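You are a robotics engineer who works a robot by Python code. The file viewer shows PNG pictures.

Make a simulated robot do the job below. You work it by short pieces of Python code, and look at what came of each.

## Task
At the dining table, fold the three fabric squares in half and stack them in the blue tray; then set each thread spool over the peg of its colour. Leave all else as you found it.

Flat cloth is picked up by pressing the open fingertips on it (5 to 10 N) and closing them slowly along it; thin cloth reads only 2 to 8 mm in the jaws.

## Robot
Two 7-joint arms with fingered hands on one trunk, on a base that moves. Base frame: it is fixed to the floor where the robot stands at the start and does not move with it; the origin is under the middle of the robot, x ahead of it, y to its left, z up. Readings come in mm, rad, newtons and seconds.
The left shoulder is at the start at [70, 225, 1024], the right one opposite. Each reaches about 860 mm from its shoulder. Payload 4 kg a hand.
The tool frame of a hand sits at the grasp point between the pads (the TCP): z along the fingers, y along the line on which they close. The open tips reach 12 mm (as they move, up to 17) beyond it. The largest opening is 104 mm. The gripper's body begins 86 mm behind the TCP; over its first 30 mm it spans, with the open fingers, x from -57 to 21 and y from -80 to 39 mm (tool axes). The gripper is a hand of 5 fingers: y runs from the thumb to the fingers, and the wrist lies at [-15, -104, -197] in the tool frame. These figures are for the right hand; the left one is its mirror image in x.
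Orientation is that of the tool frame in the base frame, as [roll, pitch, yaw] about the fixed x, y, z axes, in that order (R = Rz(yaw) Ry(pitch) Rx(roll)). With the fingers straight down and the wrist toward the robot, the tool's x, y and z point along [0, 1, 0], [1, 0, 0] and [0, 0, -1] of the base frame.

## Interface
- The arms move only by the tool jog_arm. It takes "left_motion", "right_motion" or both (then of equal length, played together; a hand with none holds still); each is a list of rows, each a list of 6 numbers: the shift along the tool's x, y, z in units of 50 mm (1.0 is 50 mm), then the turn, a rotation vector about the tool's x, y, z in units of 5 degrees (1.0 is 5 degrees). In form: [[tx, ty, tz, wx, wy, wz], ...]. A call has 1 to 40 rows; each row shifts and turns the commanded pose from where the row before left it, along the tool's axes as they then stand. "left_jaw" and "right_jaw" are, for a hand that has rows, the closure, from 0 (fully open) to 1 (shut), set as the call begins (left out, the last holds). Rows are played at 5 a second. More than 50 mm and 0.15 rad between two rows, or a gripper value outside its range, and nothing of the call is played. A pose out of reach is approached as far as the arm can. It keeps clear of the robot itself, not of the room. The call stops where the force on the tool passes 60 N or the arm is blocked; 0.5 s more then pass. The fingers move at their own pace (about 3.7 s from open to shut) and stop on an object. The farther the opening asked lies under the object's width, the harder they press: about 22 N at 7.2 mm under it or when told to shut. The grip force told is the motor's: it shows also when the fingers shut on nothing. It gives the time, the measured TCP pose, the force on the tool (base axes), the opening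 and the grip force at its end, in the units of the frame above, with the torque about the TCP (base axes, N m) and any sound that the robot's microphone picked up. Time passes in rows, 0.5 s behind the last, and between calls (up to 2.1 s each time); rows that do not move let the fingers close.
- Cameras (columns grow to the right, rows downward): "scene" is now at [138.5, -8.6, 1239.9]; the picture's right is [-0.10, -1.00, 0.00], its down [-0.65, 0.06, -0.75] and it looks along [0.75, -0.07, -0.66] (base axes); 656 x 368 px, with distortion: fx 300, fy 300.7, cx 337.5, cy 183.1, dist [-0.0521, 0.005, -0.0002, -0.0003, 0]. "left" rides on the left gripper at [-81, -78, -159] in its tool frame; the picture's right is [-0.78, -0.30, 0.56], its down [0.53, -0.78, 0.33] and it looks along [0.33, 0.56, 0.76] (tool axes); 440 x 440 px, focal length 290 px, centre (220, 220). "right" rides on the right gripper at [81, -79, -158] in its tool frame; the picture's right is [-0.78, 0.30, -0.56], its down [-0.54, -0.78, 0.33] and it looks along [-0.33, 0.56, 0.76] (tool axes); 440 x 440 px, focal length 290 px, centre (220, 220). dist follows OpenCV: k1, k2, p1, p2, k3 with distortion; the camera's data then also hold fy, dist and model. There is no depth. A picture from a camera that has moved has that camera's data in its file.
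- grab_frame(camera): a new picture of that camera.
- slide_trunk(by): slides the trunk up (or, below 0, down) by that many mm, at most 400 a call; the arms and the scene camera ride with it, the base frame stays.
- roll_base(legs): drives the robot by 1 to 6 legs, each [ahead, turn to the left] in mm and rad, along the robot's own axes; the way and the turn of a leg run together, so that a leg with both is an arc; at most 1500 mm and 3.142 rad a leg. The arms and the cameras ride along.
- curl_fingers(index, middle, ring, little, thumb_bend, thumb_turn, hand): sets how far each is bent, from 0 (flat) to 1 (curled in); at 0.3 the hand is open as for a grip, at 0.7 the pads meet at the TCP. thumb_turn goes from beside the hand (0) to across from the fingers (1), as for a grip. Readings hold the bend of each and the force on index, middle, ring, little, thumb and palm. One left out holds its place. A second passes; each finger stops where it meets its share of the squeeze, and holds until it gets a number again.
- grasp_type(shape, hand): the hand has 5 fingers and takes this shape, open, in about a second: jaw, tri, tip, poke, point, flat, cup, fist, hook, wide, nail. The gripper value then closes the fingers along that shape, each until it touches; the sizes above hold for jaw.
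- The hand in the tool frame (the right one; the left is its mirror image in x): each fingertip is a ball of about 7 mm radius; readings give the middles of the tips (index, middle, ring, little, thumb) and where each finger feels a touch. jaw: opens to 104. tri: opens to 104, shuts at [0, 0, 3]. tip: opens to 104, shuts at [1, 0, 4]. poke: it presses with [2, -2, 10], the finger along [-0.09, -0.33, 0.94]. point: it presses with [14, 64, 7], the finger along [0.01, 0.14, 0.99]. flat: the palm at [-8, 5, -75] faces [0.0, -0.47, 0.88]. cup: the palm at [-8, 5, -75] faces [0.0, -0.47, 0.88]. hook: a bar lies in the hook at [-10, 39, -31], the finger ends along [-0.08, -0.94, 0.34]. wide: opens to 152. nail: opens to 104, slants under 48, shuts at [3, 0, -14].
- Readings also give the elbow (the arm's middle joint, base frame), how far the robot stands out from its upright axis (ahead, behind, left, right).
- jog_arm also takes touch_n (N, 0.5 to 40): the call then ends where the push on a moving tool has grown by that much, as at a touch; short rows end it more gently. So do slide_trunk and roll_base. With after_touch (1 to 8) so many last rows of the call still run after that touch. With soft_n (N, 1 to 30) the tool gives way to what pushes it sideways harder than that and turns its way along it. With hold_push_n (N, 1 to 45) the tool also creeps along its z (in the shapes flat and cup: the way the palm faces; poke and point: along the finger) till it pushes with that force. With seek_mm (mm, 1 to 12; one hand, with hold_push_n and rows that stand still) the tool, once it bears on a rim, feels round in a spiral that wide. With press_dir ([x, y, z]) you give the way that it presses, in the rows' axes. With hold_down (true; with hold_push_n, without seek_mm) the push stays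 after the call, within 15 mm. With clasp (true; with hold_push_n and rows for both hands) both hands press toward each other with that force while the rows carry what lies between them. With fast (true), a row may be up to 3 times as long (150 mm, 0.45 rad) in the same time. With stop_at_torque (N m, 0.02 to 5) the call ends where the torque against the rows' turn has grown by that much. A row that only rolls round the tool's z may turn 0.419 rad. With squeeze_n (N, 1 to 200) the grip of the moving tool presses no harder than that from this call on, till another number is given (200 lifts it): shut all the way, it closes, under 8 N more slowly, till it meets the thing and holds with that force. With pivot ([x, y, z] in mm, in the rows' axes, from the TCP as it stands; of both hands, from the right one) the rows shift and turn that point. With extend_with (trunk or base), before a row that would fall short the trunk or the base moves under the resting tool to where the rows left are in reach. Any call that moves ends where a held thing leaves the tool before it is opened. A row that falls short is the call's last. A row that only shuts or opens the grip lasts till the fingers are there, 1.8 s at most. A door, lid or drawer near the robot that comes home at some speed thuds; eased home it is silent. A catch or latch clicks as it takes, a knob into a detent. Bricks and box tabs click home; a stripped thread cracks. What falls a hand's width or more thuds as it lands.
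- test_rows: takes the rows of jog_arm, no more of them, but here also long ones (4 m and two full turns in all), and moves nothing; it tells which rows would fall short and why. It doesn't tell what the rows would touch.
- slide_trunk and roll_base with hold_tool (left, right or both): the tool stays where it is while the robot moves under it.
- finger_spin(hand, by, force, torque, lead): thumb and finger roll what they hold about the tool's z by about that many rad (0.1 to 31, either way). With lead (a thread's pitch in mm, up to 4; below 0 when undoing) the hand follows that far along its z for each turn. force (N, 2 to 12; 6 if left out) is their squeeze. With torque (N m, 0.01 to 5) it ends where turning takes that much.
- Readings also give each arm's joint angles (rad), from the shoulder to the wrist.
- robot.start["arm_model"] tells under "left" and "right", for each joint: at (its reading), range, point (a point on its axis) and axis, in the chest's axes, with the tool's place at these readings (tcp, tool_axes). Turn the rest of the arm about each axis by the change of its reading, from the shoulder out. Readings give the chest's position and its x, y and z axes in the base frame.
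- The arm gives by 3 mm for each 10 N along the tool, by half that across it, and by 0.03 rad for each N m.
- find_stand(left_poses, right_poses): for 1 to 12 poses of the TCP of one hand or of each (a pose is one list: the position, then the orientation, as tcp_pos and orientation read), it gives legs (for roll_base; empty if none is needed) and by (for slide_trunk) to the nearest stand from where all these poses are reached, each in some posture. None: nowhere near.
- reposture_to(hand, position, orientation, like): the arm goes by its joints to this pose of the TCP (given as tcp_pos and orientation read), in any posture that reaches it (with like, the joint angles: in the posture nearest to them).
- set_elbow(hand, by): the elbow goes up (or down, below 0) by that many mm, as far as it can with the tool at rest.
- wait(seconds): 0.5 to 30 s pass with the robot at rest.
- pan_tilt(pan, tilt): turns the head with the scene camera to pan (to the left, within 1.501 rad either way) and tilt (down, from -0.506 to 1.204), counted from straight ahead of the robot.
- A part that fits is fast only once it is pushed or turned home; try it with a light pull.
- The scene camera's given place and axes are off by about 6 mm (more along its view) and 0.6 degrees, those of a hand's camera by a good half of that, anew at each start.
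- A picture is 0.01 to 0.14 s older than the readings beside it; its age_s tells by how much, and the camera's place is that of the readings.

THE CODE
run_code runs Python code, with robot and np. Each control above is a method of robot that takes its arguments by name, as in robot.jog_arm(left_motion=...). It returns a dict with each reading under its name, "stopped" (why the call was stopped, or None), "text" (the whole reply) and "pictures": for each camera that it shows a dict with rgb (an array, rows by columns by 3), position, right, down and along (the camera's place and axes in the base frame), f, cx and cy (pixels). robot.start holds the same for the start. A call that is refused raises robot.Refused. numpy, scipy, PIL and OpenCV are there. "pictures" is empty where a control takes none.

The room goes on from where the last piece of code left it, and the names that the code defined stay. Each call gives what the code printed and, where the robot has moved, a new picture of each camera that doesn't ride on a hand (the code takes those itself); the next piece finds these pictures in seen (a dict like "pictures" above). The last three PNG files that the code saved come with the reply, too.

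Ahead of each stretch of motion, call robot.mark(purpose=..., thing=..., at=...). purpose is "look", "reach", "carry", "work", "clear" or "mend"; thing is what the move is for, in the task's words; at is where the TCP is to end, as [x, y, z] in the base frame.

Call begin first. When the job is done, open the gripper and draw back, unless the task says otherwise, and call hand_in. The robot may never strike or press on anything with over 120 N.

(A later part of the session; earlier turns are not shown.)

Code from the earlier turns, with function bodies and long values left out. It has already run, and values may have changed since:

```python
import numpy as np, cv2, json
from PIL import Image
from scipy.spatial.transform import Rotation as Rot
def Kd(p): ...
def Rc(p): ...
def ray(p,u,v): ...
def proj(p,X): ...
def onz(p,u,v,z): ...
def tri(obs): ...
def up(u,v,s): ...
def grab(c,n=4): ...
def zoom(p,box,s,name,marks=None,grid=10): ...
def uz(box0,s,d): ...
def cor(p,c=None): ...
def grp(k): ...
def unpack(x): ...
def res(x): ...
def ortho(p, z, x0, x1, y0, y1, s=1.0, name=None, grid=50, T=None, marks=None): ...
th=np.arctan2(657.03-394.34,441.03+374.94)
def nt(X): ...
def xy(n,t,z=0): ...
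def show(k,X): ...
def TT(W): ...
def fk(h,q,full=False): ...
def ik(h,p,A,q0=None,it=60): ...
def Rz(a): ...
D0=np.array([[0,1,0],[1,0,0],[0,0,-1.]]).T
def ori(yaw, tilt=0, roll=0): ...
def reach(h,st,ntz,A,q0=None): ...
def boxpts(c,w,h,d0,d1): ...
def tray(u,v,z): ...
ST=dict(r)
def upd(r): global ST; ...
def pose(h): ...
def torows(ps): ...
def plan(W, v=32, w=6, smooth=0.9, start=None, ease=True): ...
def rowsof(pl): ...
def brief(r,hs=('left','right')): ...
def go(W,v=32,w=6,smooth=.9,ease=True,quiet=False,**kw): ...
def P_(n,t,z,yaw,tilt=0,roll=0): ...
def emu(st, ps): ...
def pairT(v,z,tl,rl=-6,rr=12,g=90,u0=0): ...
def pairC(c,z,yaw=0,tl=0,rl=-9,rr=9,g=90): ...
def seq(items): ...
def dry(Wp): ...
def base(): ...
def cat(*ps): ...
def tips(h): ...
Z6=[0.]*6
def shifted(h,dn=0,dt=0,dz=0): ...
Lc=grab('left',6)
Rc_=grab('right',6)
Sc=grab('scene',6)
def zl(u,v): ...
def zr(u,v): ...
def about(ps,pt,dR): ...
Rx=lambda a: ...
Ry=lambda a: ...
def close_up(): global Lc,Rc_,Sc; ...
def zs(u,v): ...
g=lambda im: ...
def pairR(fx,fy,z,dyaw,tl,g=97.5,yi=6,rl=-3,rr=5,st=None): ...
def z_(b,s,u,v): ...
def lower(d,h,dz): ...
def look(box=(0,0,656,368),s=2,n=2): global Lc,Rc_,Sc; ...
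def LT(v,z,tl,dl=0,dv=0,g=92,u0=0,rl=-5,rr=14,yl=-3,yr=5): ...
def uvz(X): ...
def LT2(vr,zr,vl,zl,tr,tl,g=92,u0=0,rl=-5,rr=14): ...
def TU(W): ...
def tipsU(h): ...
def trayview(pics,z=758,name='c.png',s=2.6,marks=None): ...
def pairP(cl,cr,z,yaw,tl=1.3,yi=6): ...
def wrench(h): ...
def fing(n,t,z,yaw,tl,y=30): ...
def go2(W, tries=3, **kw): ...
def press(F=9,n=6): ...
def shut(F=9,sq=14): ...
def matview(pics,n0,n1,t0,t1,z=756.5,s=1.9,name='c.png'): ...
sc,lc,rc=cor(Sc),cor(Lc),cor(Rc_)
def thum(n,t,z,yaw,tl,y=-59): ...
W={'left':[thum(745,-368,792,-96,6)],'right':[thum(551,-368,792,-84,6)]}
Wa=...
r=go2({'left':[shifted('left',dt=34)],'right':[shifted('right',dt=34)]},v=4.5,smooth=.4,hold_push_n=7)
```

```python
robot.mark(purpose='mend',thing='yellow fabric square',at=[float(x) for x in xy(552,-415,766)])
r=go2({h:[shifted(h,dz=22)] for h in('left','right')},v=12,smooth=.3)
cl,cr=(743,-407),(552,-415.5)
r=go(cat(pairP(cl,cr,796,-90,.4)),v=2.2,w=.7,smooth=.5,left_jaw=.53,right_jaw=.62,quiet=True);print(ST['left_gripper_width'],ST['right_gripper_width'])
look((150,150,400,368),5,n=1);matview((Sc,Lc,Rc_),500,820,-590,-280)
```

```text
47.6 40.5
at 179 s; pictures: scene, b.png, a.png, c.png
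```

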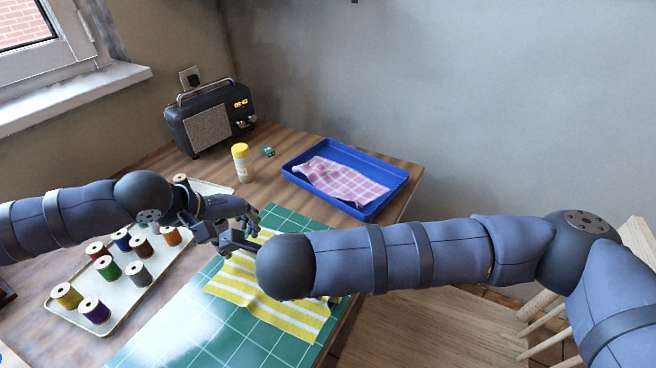

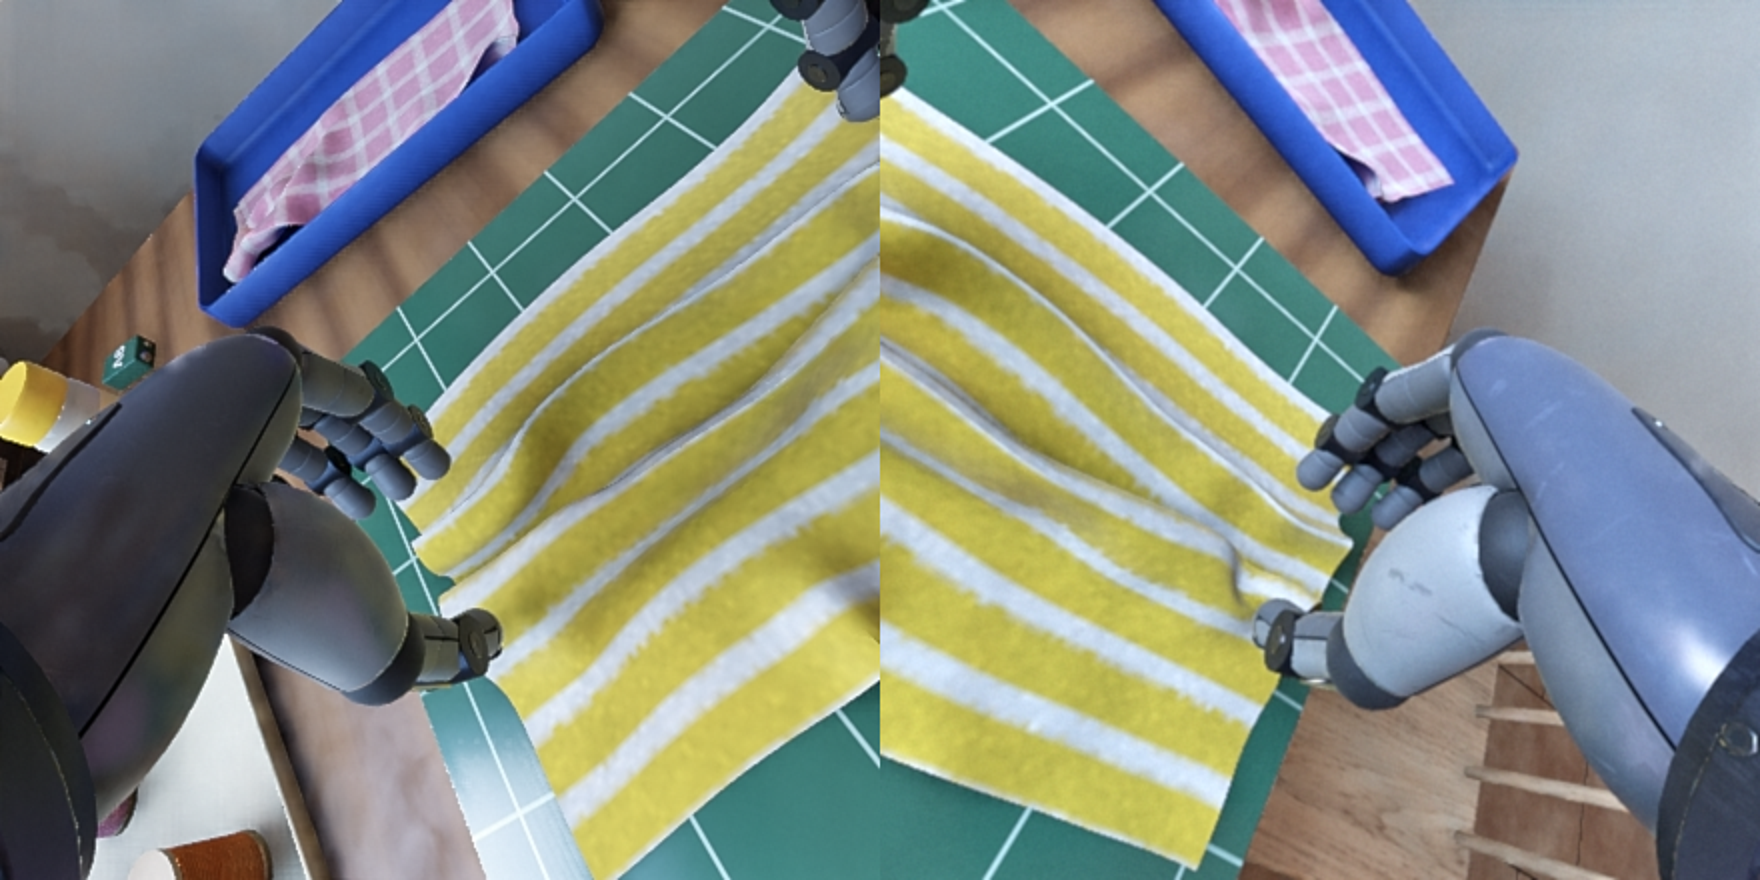

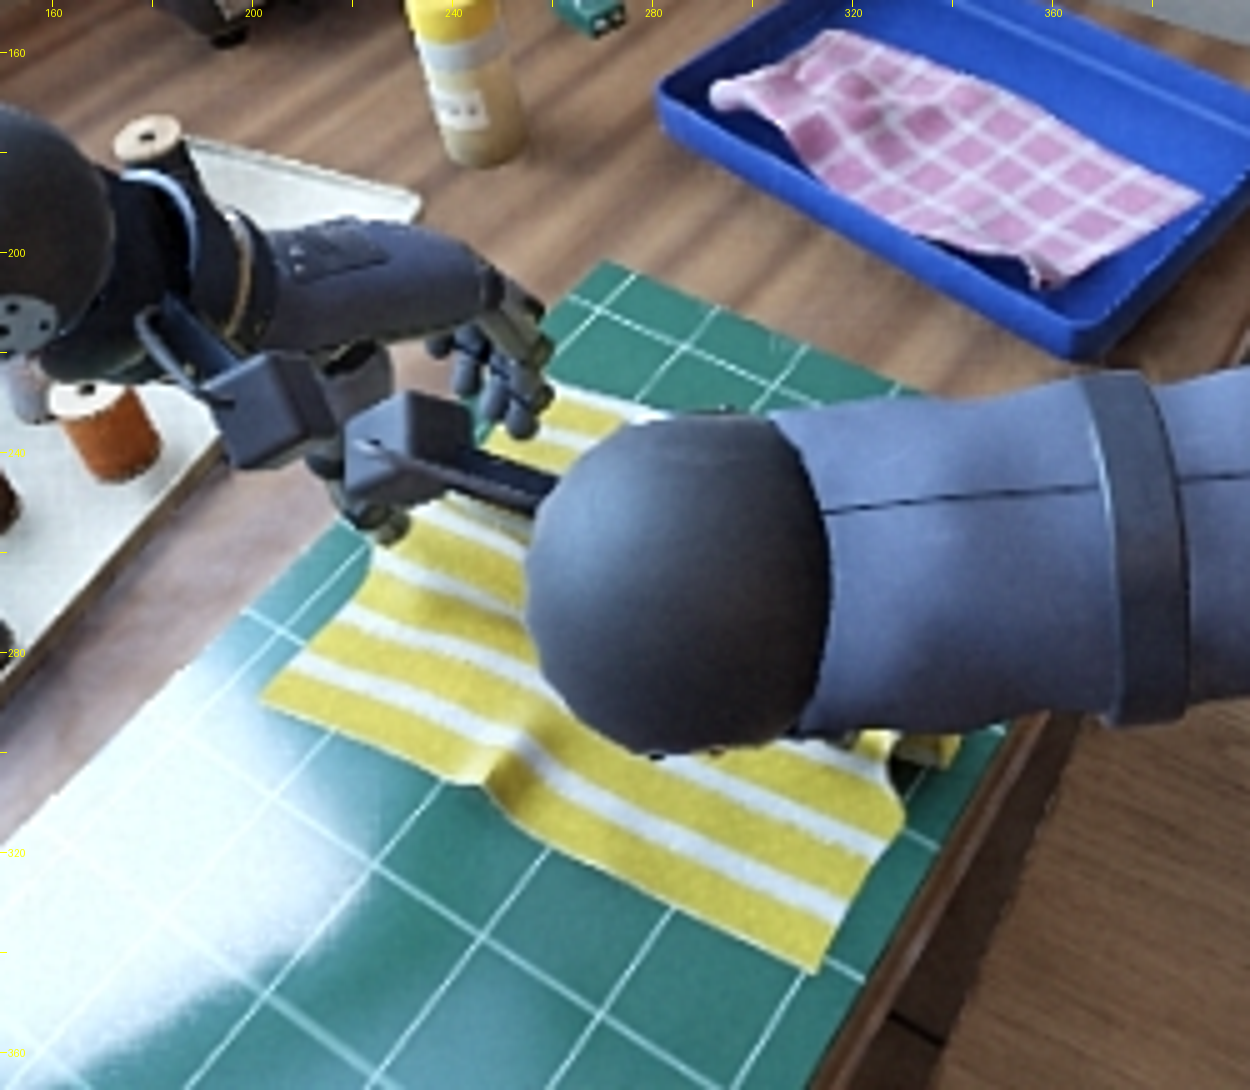

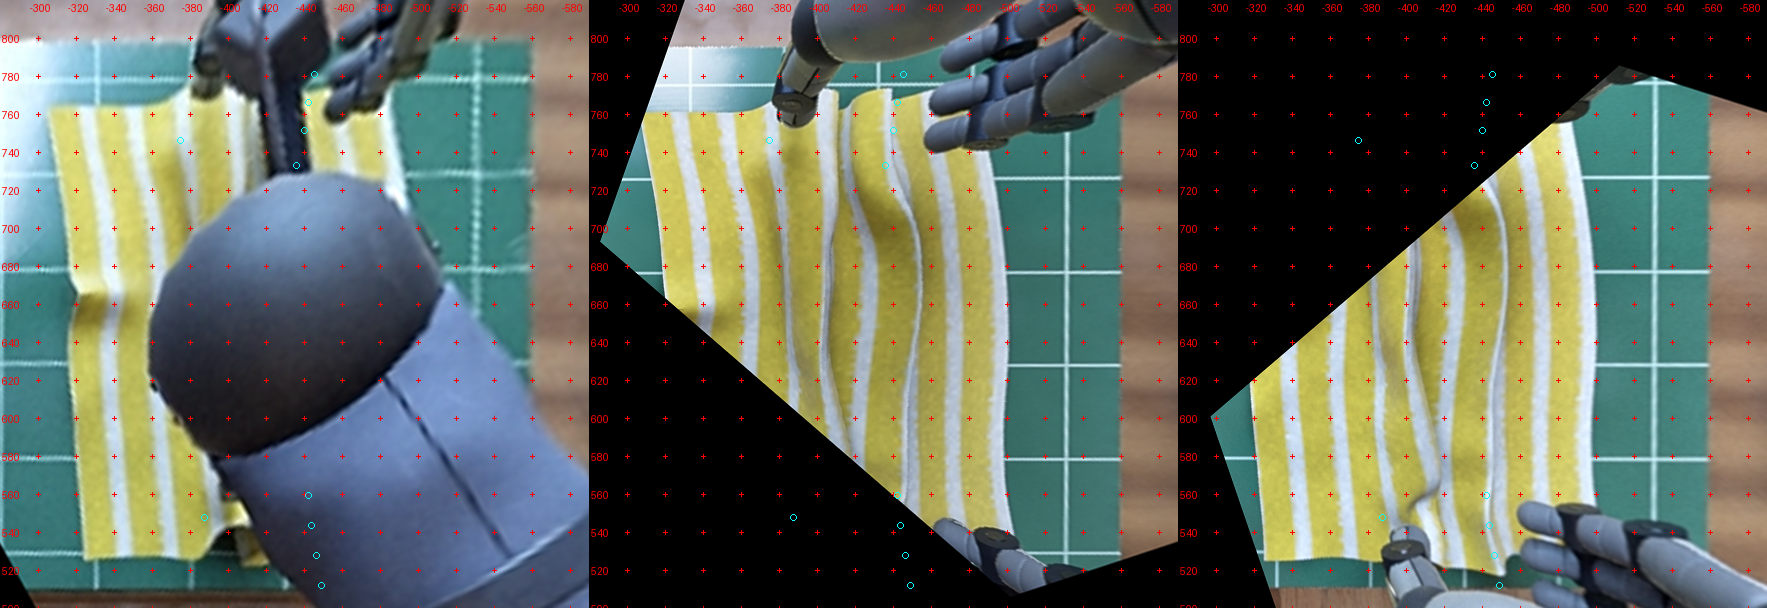

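```python
W={'left':[fing(738,-467,790,-96,-11,59)],'right':[fing(560,-475,790,-84,-11,59)]}
dry(W)
r=go(W,v=3,w=1.3,left_jaw=0,right_jaw=0,quiet=True)
r=go({'left':[fing(738,-467,766,-96,-11,59)],'right':[fing(560,-475,766,-84,-11,59)]},v=8,smooth=.5,quiet=True)
r=upd(robot.jog_arm(left_motion=[Z6]*4,right_motion=[Z6]*4,hold_push_n=7));brief(r)
r=go2({'left':[shifted('left',dt=-56)],'right':[shifted('right',dt=-62)]},v=5,smooth=.4,hold_push_n=7);brief(r)
look((150,150,400,368),5,n=1);matview((Sc,Lc,Rc_),500,820,-590,-280)
```

```text
['every row is in reach']
t 183.4 stopped None chest [330.2, 60.4, 1052.1] base [327.6, 57.4, -1.007]
  left nt [ 743.3 -409.3  776.9] F [0.3, 0.4, 5.6] w 101.7 g 0.0 ff [0.0, 0.0, 0.0, 0.0, 0.0, 0.0] elb [ 895.29  -61.31 1000.  ] q [0.922, 1.321, -1.054, 2.101, 1.187, -1.115, 0.436]
  right nt [ 553.6 -416.6  777.2] F [0.1, -0.3, 6.1] w 96.9 g 0.1 ff [0.0, 0.0, 0.0, 0.1, 0.1, 0.0] elb [ 246.8  -473.41  996.  ] q [1.401, -0.047, -1.618, 1.735, 0.96, -1.723, 1.897]
  > left_mean force: [0.02, 0.51, 1.96]
  > right_mean force: [0.16, -0.25, 2.76]
  > left joints allow a turn about the tool's z of: [3.316, -2.443]
  > right joints allow a turn about the tool's z of: [1.222, -3.491]
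t 186.8 stopped None chest [328.9, 62.7, 1051.8] base [327.5, 57.5, -1.007]
  left nt [ 743.  -462.3  776.2] F [-1.9, 8.1, 10.3] w 101.0 g 0.1 ff [0.0, 0.0, 0.0, 0.1, 0.0, 0.0] elb [ 885.37 -111.69  975.  ] q [0.974, 1.148, -1.047, 1.927, 1.166, -1.18, 0.389]
  right nt [ 554.2 -473.6  777.4] F [-2.1, 6.9, 10.9] w 97.2 g 0.0 ff [0.0, 0.0, 0.0, 0.0, 0.0, 0.1] elb [ 230.1  -479.59  999.  ] q [1.41, 0.005, -1.6, 1.611, 0.948, -1.632, 1.74]
  > left joints allow a turn about the tool's z of: [3.142, -2.618]
  > right joints allow a turn about the tool's z of: [1.222, -2.967]
at 187 s; pictures: scene, b.png, a.png, c.png
```

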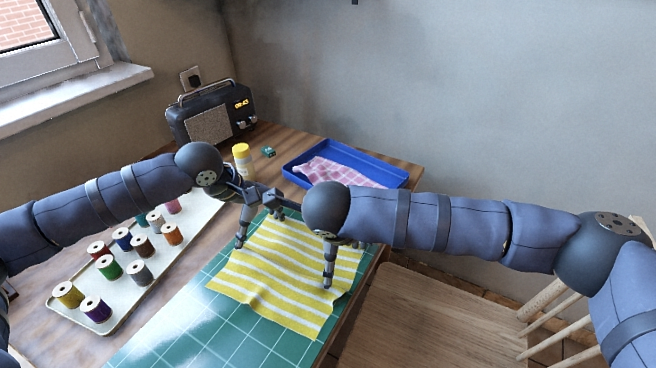

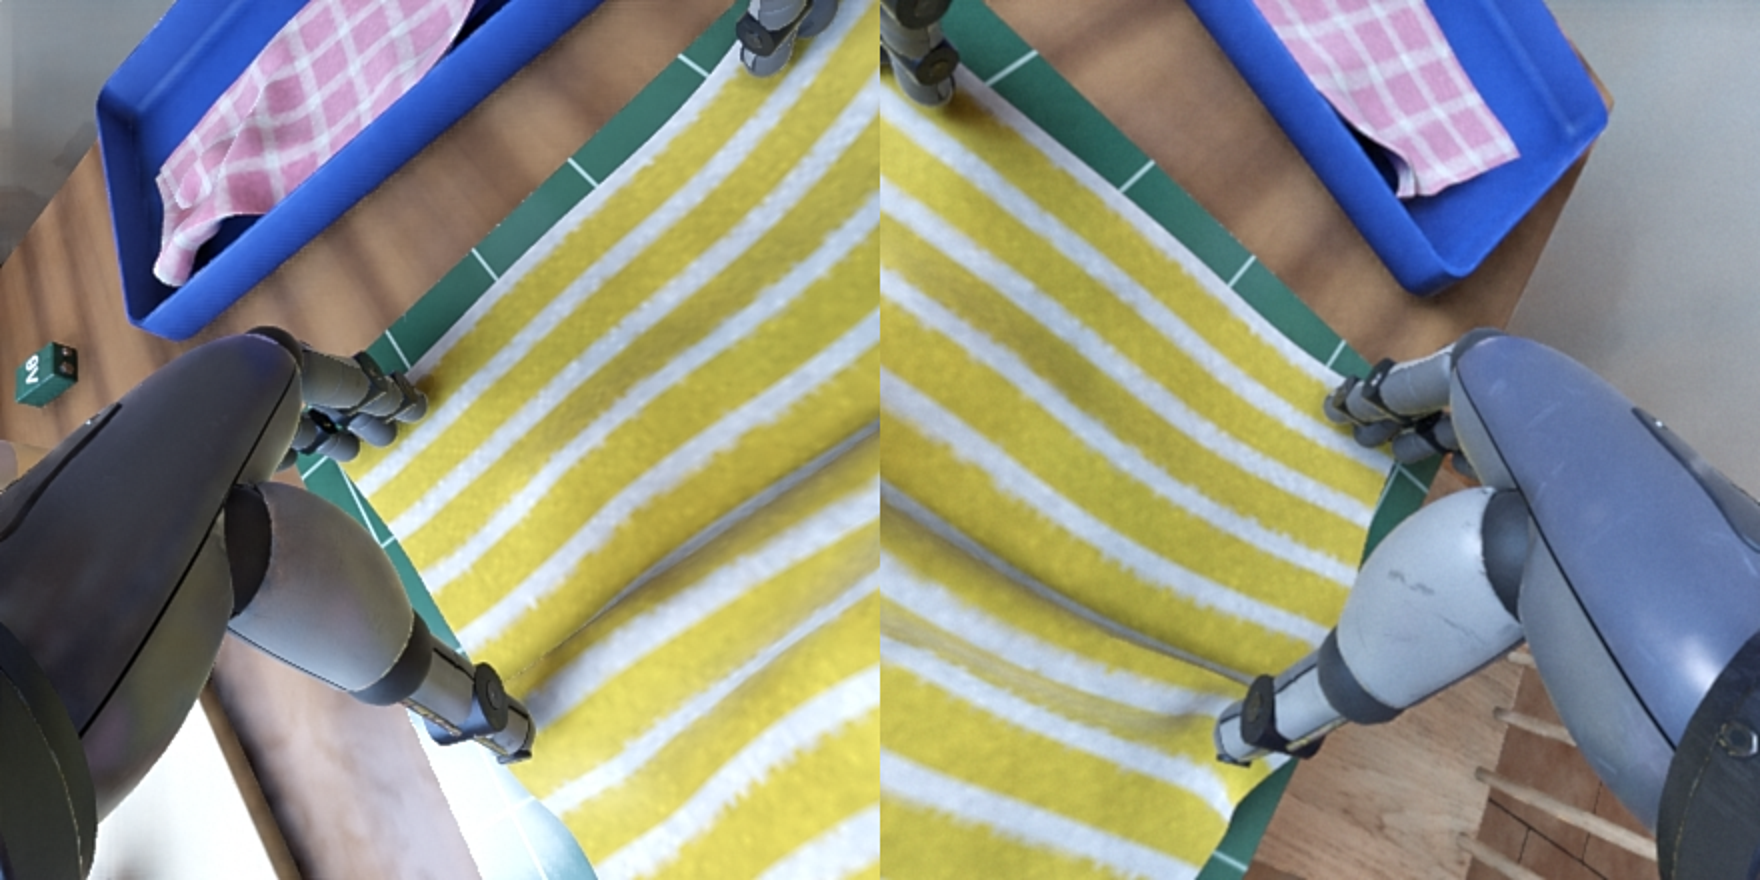

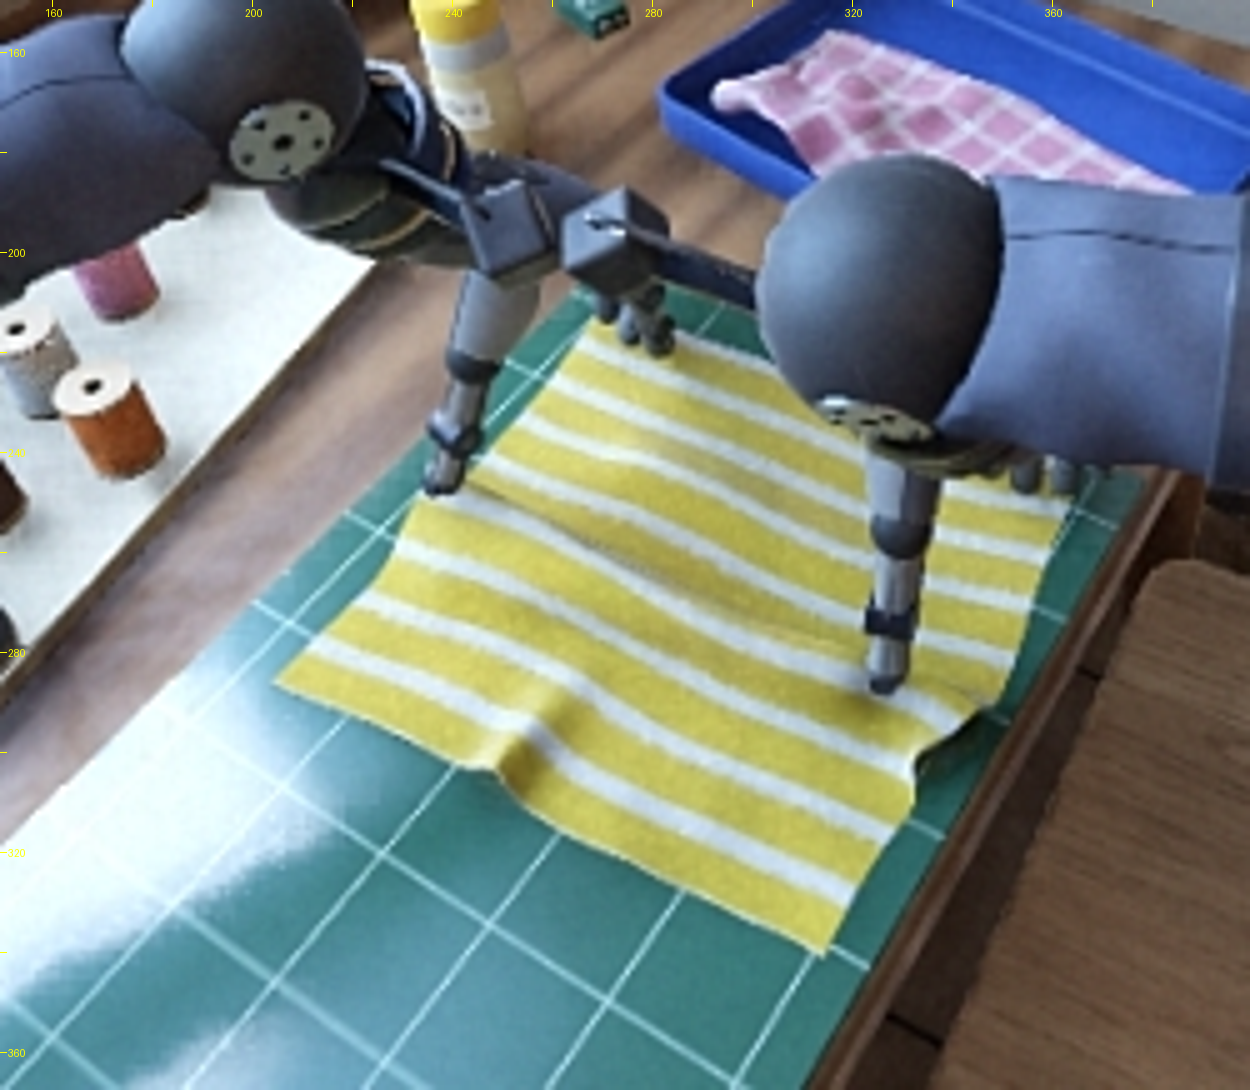

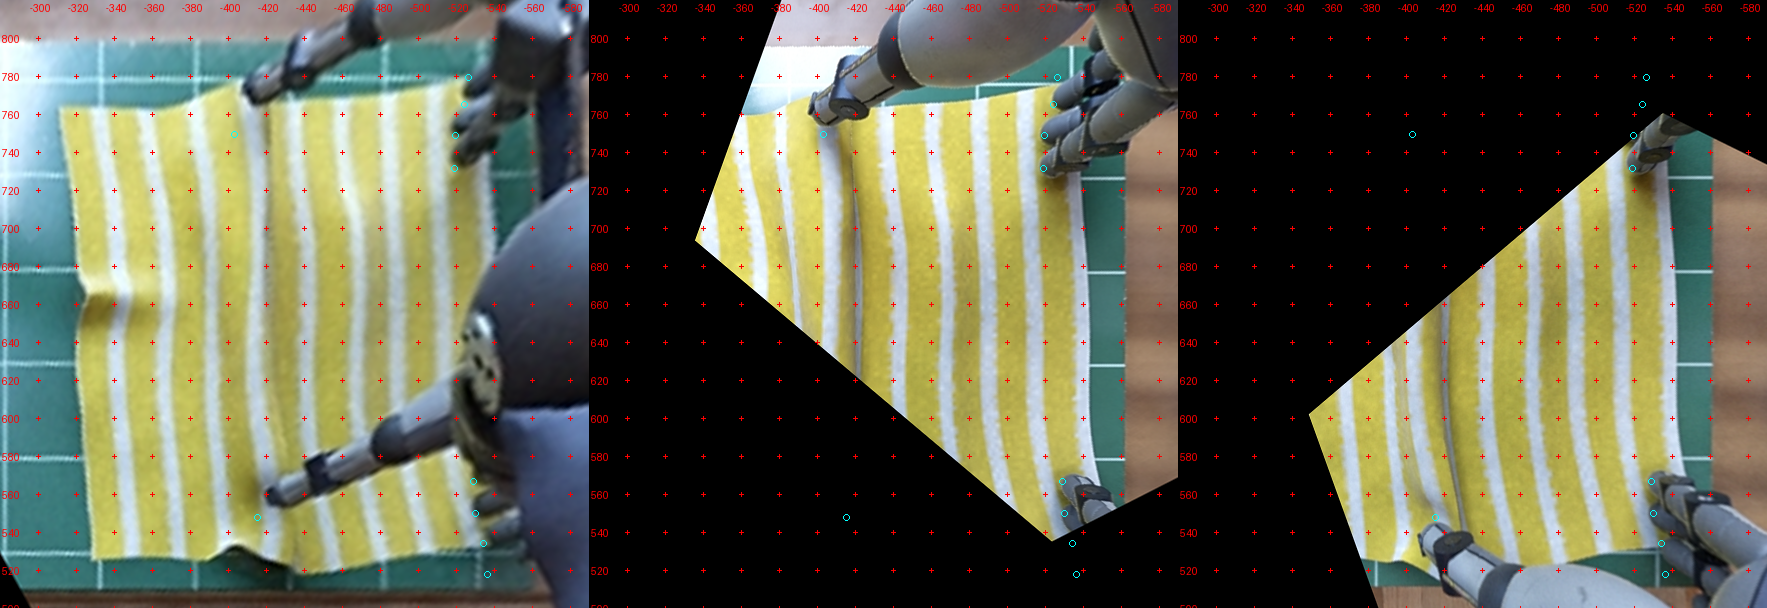

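```python
look((150,60,520,340),3)
matview([Lc,Rc_,Sc],500,800,-580,-290,s=1.9)
print(tips('left'));print(tips('right'))
for h in('left','right'):print(wrench(h),ST[h+'_gripper_width'])
```

```text
[[ 731.31 -519.33  763.55]
 [ 748.67 -519.73  762.62]
 [ 764.78 -524.25  766.34]
 [ 779.06 -526.58  784.6 ]
 [ 749.11 -403.38  783.79]]
[[ 566.63 -529.08  764.8 ]
 [ 549.86 -530.24  763.23]
 [ 533.92 -534.34  767.93]
 [ 517.78 -536.33  785.49]
 [ 547.46 -415.67  786.25]]
(array([-0.15, -9.92, -8.77]), array([-0.76, -0.06, -0.14])) 101.0
(array([ 0.88, -8.92, -9.51]), array([-0.5 , -0.09,  0.13])) 97.2
at 190 s; pictures: b.png, a.png, c.png
```

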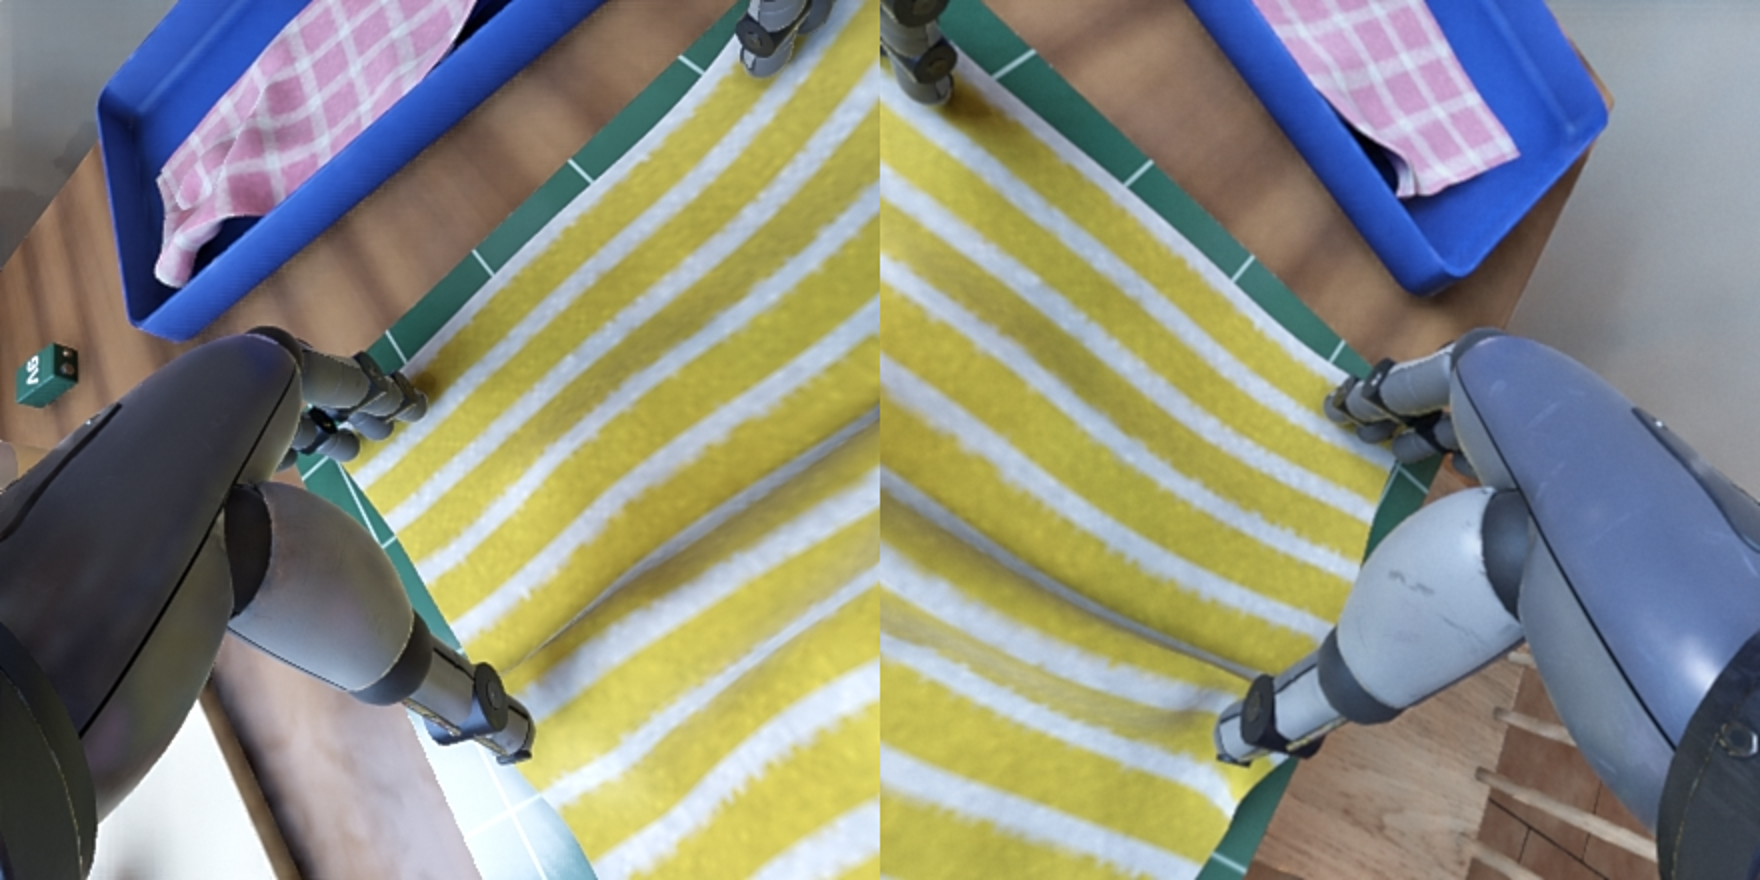

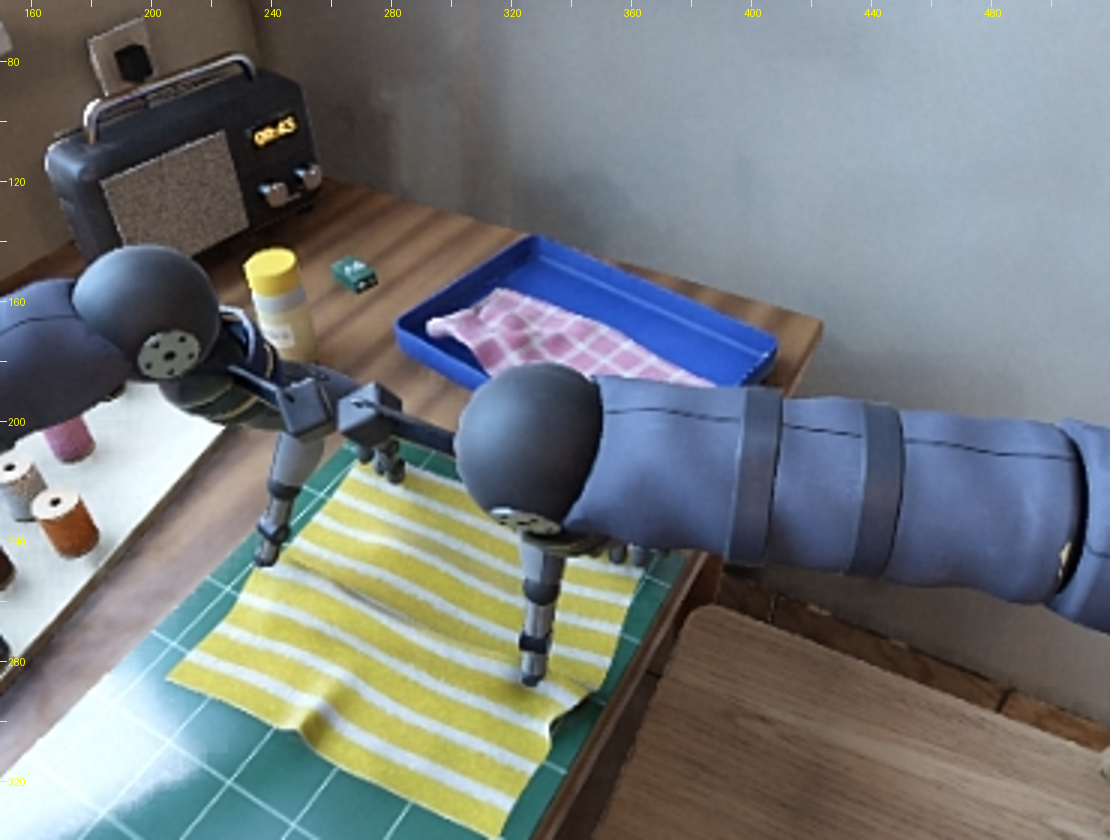

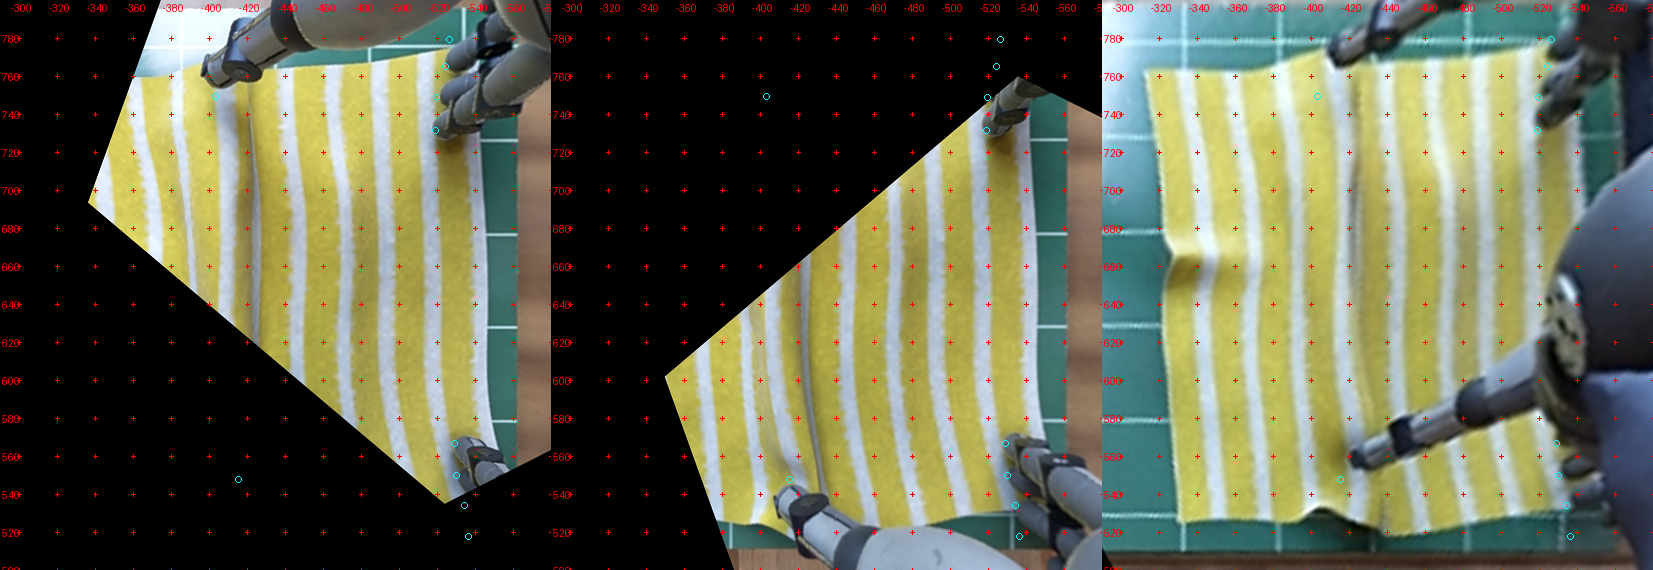

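```python
cl=(742,-426.5);cr=(553,-439)
robot.mark(purpose='mend',thing='yellow fabric square',at=list(xy(*cr,772).round()))
W=cat({h:shifted(h,0,0,18) for h in('left','right')})
r=go2(W,v=12,quiet=True) if False else None
W=cat({h:shifted(h,0,0,20) for h in('left','right')},pairP((742,-440),(553,-452),803,-92,-3),pairP(cl,cr,797,-92,.3))
print(dry(W) and '')
r=go2(W,v=[10,14,12],w=4);brief(r)
r=upd(robot.jog_arm(left_motion=[Z6]*5,right_motion=[Z6]*5,left_jaw=.45,right_jaw=.45));brief(r)
print(tips('left'));print(tips('right'))
look((150,60,520,340),3)
matview([Lc,Rc_,Sc],500,800,-580,-290,s=1.9)
```

```text
['every row is in reach']

t 191.5 stopped None chest [331.3, 59.6, 1051.8] base [327.6, 57.4, -1.007]
  left nt [ 742.2 -429.3  791.4] F [0.7, 2.0, -0.6] w 101.7 g 0.1 ff [0.1, 0.0, 0.0, 0.1, 0.0, 0.0] elb [ 895.46  -47.71 1006.  ] q [0.871, 1.367, -1.009, 2.124, 1.161, -0.944, 0.415]
  right nt [ 552.  -444.2  791.4] F [0.4, -0.3, 1.1] w 96.9 g 0.0 ff [0.0, 0.0, 0.0, 0.0, 0.1, 0.0] elb [ 248.7  -474.02 1005.  ] q [1.433, -0.054, -1.644, 1.758, 0.841, -1.789, 1.95]
  > left joints allow a turn about the tool's z of: [3.316, -2.443]
  > right joints allow a turn about the tool's z of: [1.222, -3.84]
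t 193.5 stopped None chest [331.3, 59.6, 1051.8] base [327.6, 57.4, -1.007]
  left nt [ 742.3 -428.6  791.2] F [0.5, 2.5, -0.8] w 56.4 g 0.1 ff [0.0, 0.0, 0.0, 0.1, 0.0, 0.0] elb [ 895.77  -46.76 1006.  ] q [0.871, 1.367, -1.009, 2.124, 1.161, -0.944, 0.415]
  right nt [ 552.  -444.3  791.2] F [0.3, -0.2, 1.2] w 56.4 g 0.1 ff [0.1, 0.0, 0.1, 0.1, 0.0, 0.0] elb [ 248.7  -474.02 1005.  ] q [1.433, -0.052, -1.644, 1.758, 0.843, -1.787, 1.948]
  > left_mean force: [0.31, 2.22, -0.7]
  > right_mean force: [0.3, -0.17, 1.11]
  > left joints allow a turn about the tool's z of: [3.316, -2.443]
  > right joints allow a turn about the tool's z of: [1.222, -3.84]
[[ 730.8  -463.02  786.11]
 [ 748.46 -465.33  786.59]
 [ 764.38 -468.55  789.36]
 [ 780.24 -472.8   803.2 ]
 [ 746.89 -392.92  788.64]]
[[ 560.12 -479.8   786.23]
 [ 543.92 -481.87  786.54]
 [ 527.54 -480.92  791.01]
 [ 511.63 -485.65  802.49]
 [ 549.62 -408.27  789.06]]
at 194 s; pictures: scene, b.png, a.png, c.png
```

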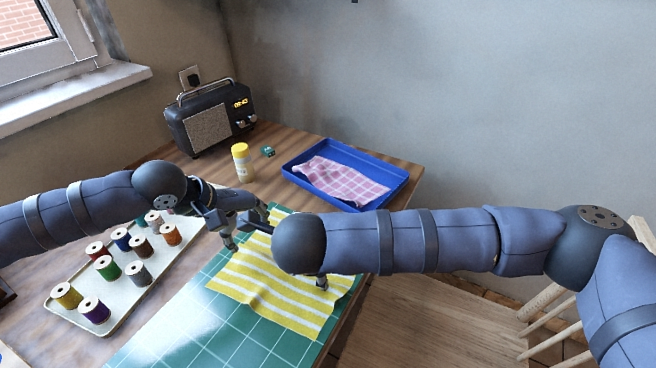

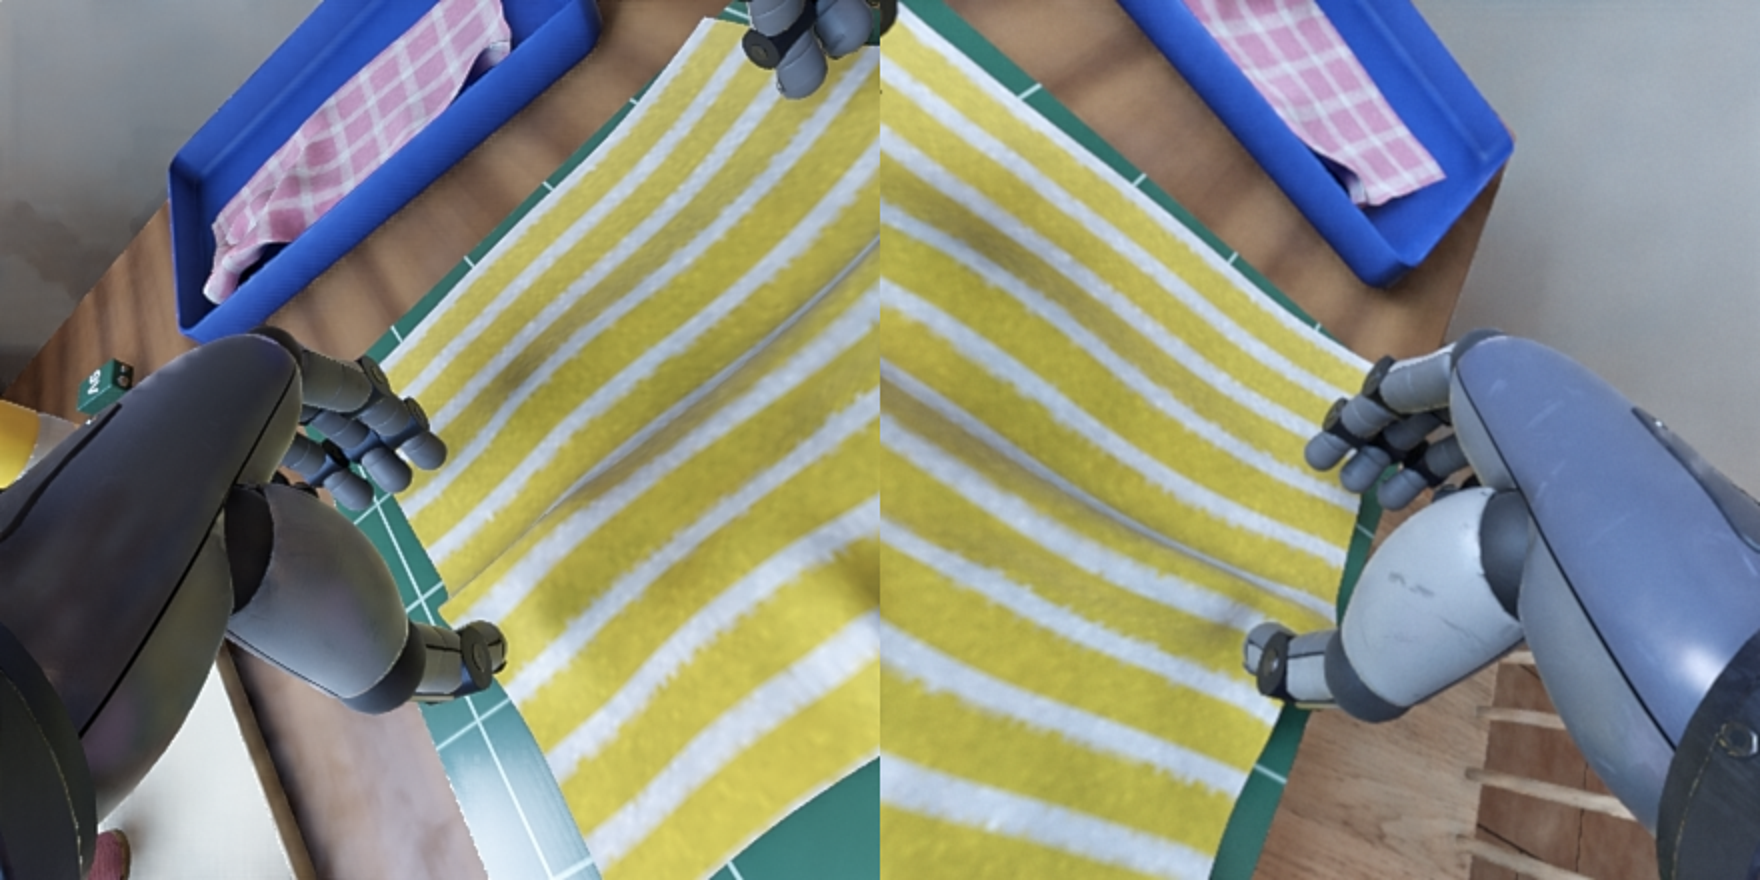

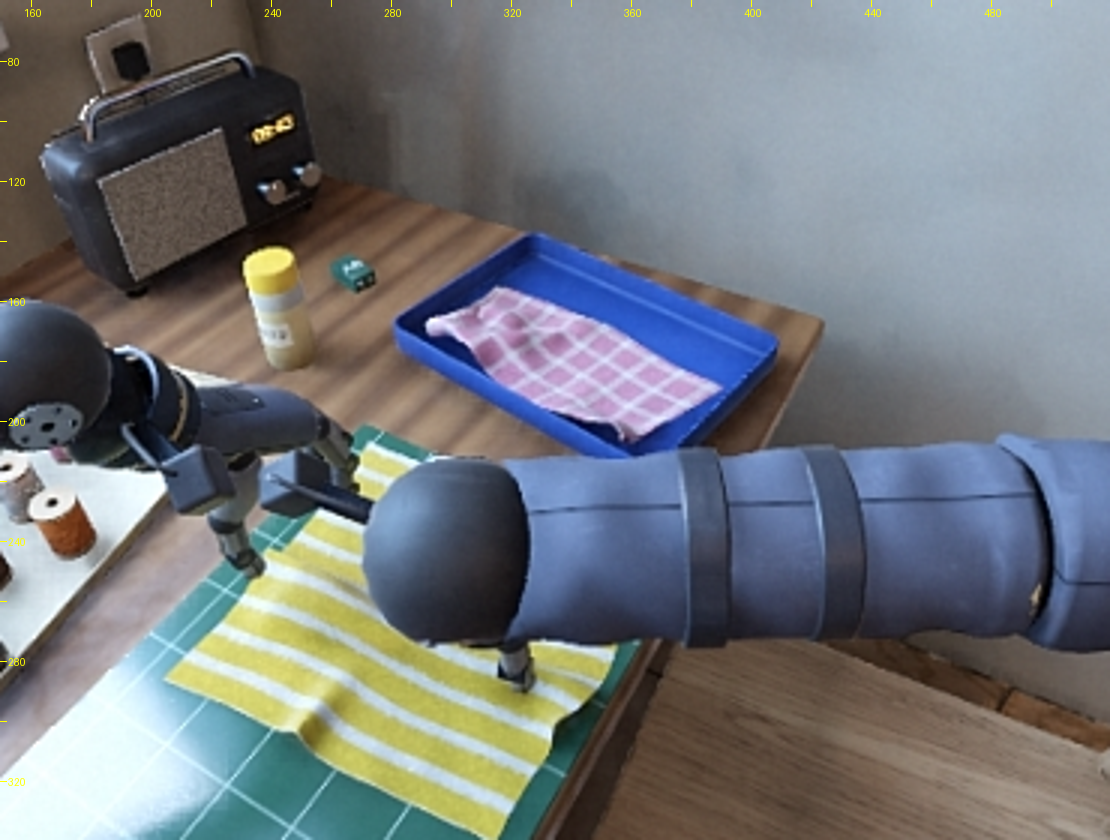

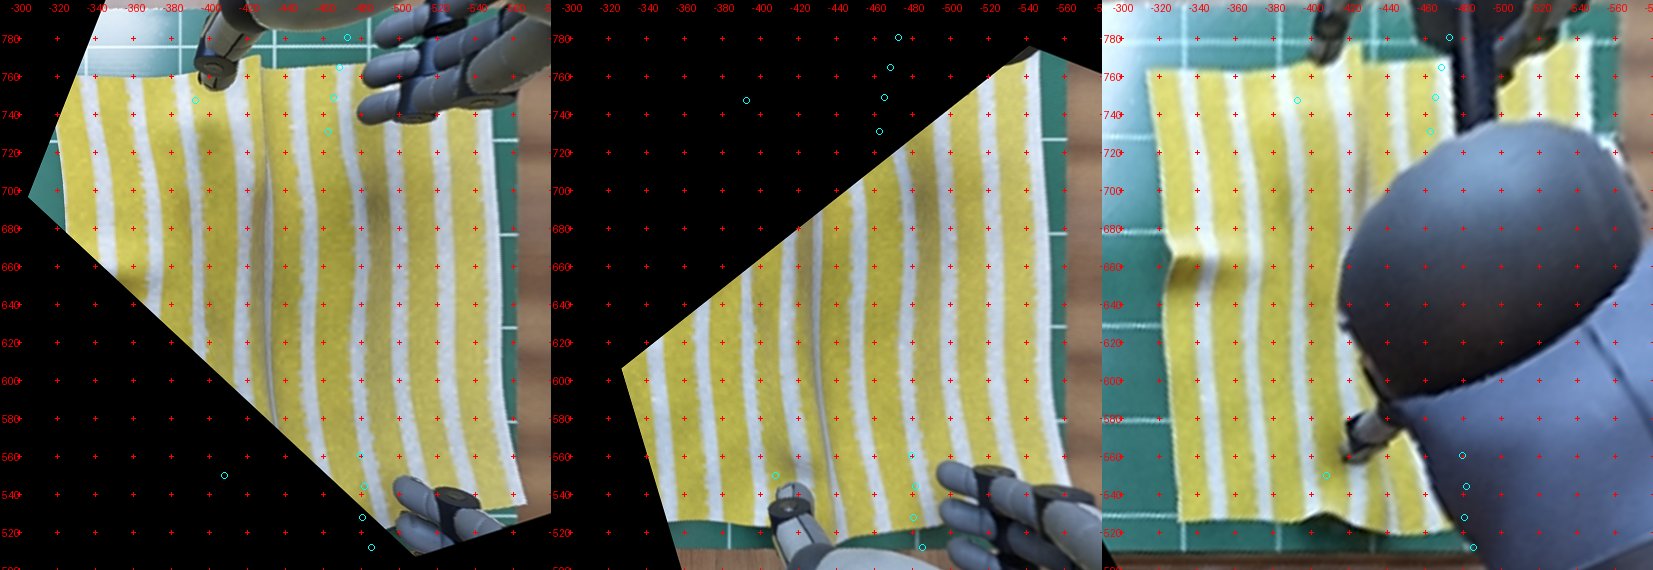

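```python
def ypr(h):
    p,A=pose(h);B=Rz(-np.degrees(th))@A
    yaw=np.degrees(np.arctan2(B[1,1],B[0,1]));M=(Rz(yaw)@D0).T@B
    e=Rot.from_matrix(M).as_euler('XYZ',degrees=True);return round(yaw,2),round(-e[0],2),round(e[1],2)
print(ypr('left'),ypr('right'))
cl=(742,-429);cr=(553,-444)
robot.mark(purpose='reach',thing='yellow fabric square',at=list(xy(*cr,767).round()))
r=go(cat(pairP(cl,cr,768.5,-92,.6)),v=9)
print(ypr('left'),ypr('right'))
o=press(8.5,6)
print(ypr('left'),ypr('right'))
look((150,60,520,340),3)
matview([Lc,Rc_,Sc],500,800,-580,-290,s=1.9)
```

```text
(np.float64(-98.06), np.float64(-1.18), np.float64(-0.4)) (np.float64(-86.25), np.float64(-0.89), np.float64(-0.11))
t 195.0 stopped None chest [331.3, 59.6, 1052.4] base [327.6, 57.4, -1.007]
  left nt [ 742.3 -429.7  768.3] F [-0.2, 1.8, 0.0] w 56.4 g 0.0 ff [0.0, 0.0, 0.0, 0.0, 0.0, 0.0] elb [ 895.74  -43.59 1003.  ] q [0.812, 1.37, -1.038, 2.122, 1.061, -0.853, 0.454]
  right nt [ 553.5 -443.8  768.6] F [0.2, 0.8, -0.2] w 56.4 g 0.1 ff [0.0, 0.0, 0.0, 0.0, 0.0, 0.1] elb [ 250.24 -469.26  983.  ] q [1.363, -0.061, -1.669, 1.747, 0.744, -1.792, 1.95]
  > left joints allow a turn about the tool's z of: [3.316, -2.443]
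  > right joints allow a turn about the tool's z of: [1.222, -3.665]
(np.float64(-98.05), np.float64(0.72), np.float64(0.29)) (np.float64(-86.25), np.float64(0.78), np.float64(0.11))
t 196.3 stopped None chest [329.9, 60.2, 1052.5] base [327.6, 57.4, -1.007]
  left nt [ 742.2 -430.1  766.5] F [-0.2, 1.5, 9.0] w 56.4 g 0.1 ff [0.1, 0.0, 0.0, 0.0, 0.2, 0.0] elb [ 895.22  -45.53 1001.  ] q [0.808, 1.363, -1.04, 2.115, 1.054, -0.853, 0.454]
  right nt [ 554.2 -444.1  766.9] F [0.5, 0.4, 9.3] w 56.8 g 0.0 ff [0.0, 0.1, 0.0, 0.0, 0.0, 0.1] elb [ 249.28 -468.95  981.  ] q [1.356, -0.059, -1.667, 1.738, 0.742, -1.782, 1.944]
  > left_mean force: [-0.15, 1.39, 6.81]
  > right_mean force: [0.3, 0.53, 7.16]
  > left joints allow a turn about the tool's z of: [3.316, -2.443]
  > right joints allow a turn about the tool's z of: [1.222, -3.665]
left dF [ 0.03  0.39 -8.99] dT [0.32 0.05 0.  ] centre of push y -35
right dF [ 0.2   0.56 -9.49] dT [ 0.44 -0.04  0.01] centre of push y -46
[762.42 763.18 766.23 780.4  763.72] [762.85 763.04 767.31 778.73 763.89]
(np.float64(-98.05), np.float64(0.61), np.float64(0.52)) (np.float64(-86.25), np.float64(0.49), np.float64(0.4))
at 196 s; pictures: scene, b.png, a.png, c.png
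```

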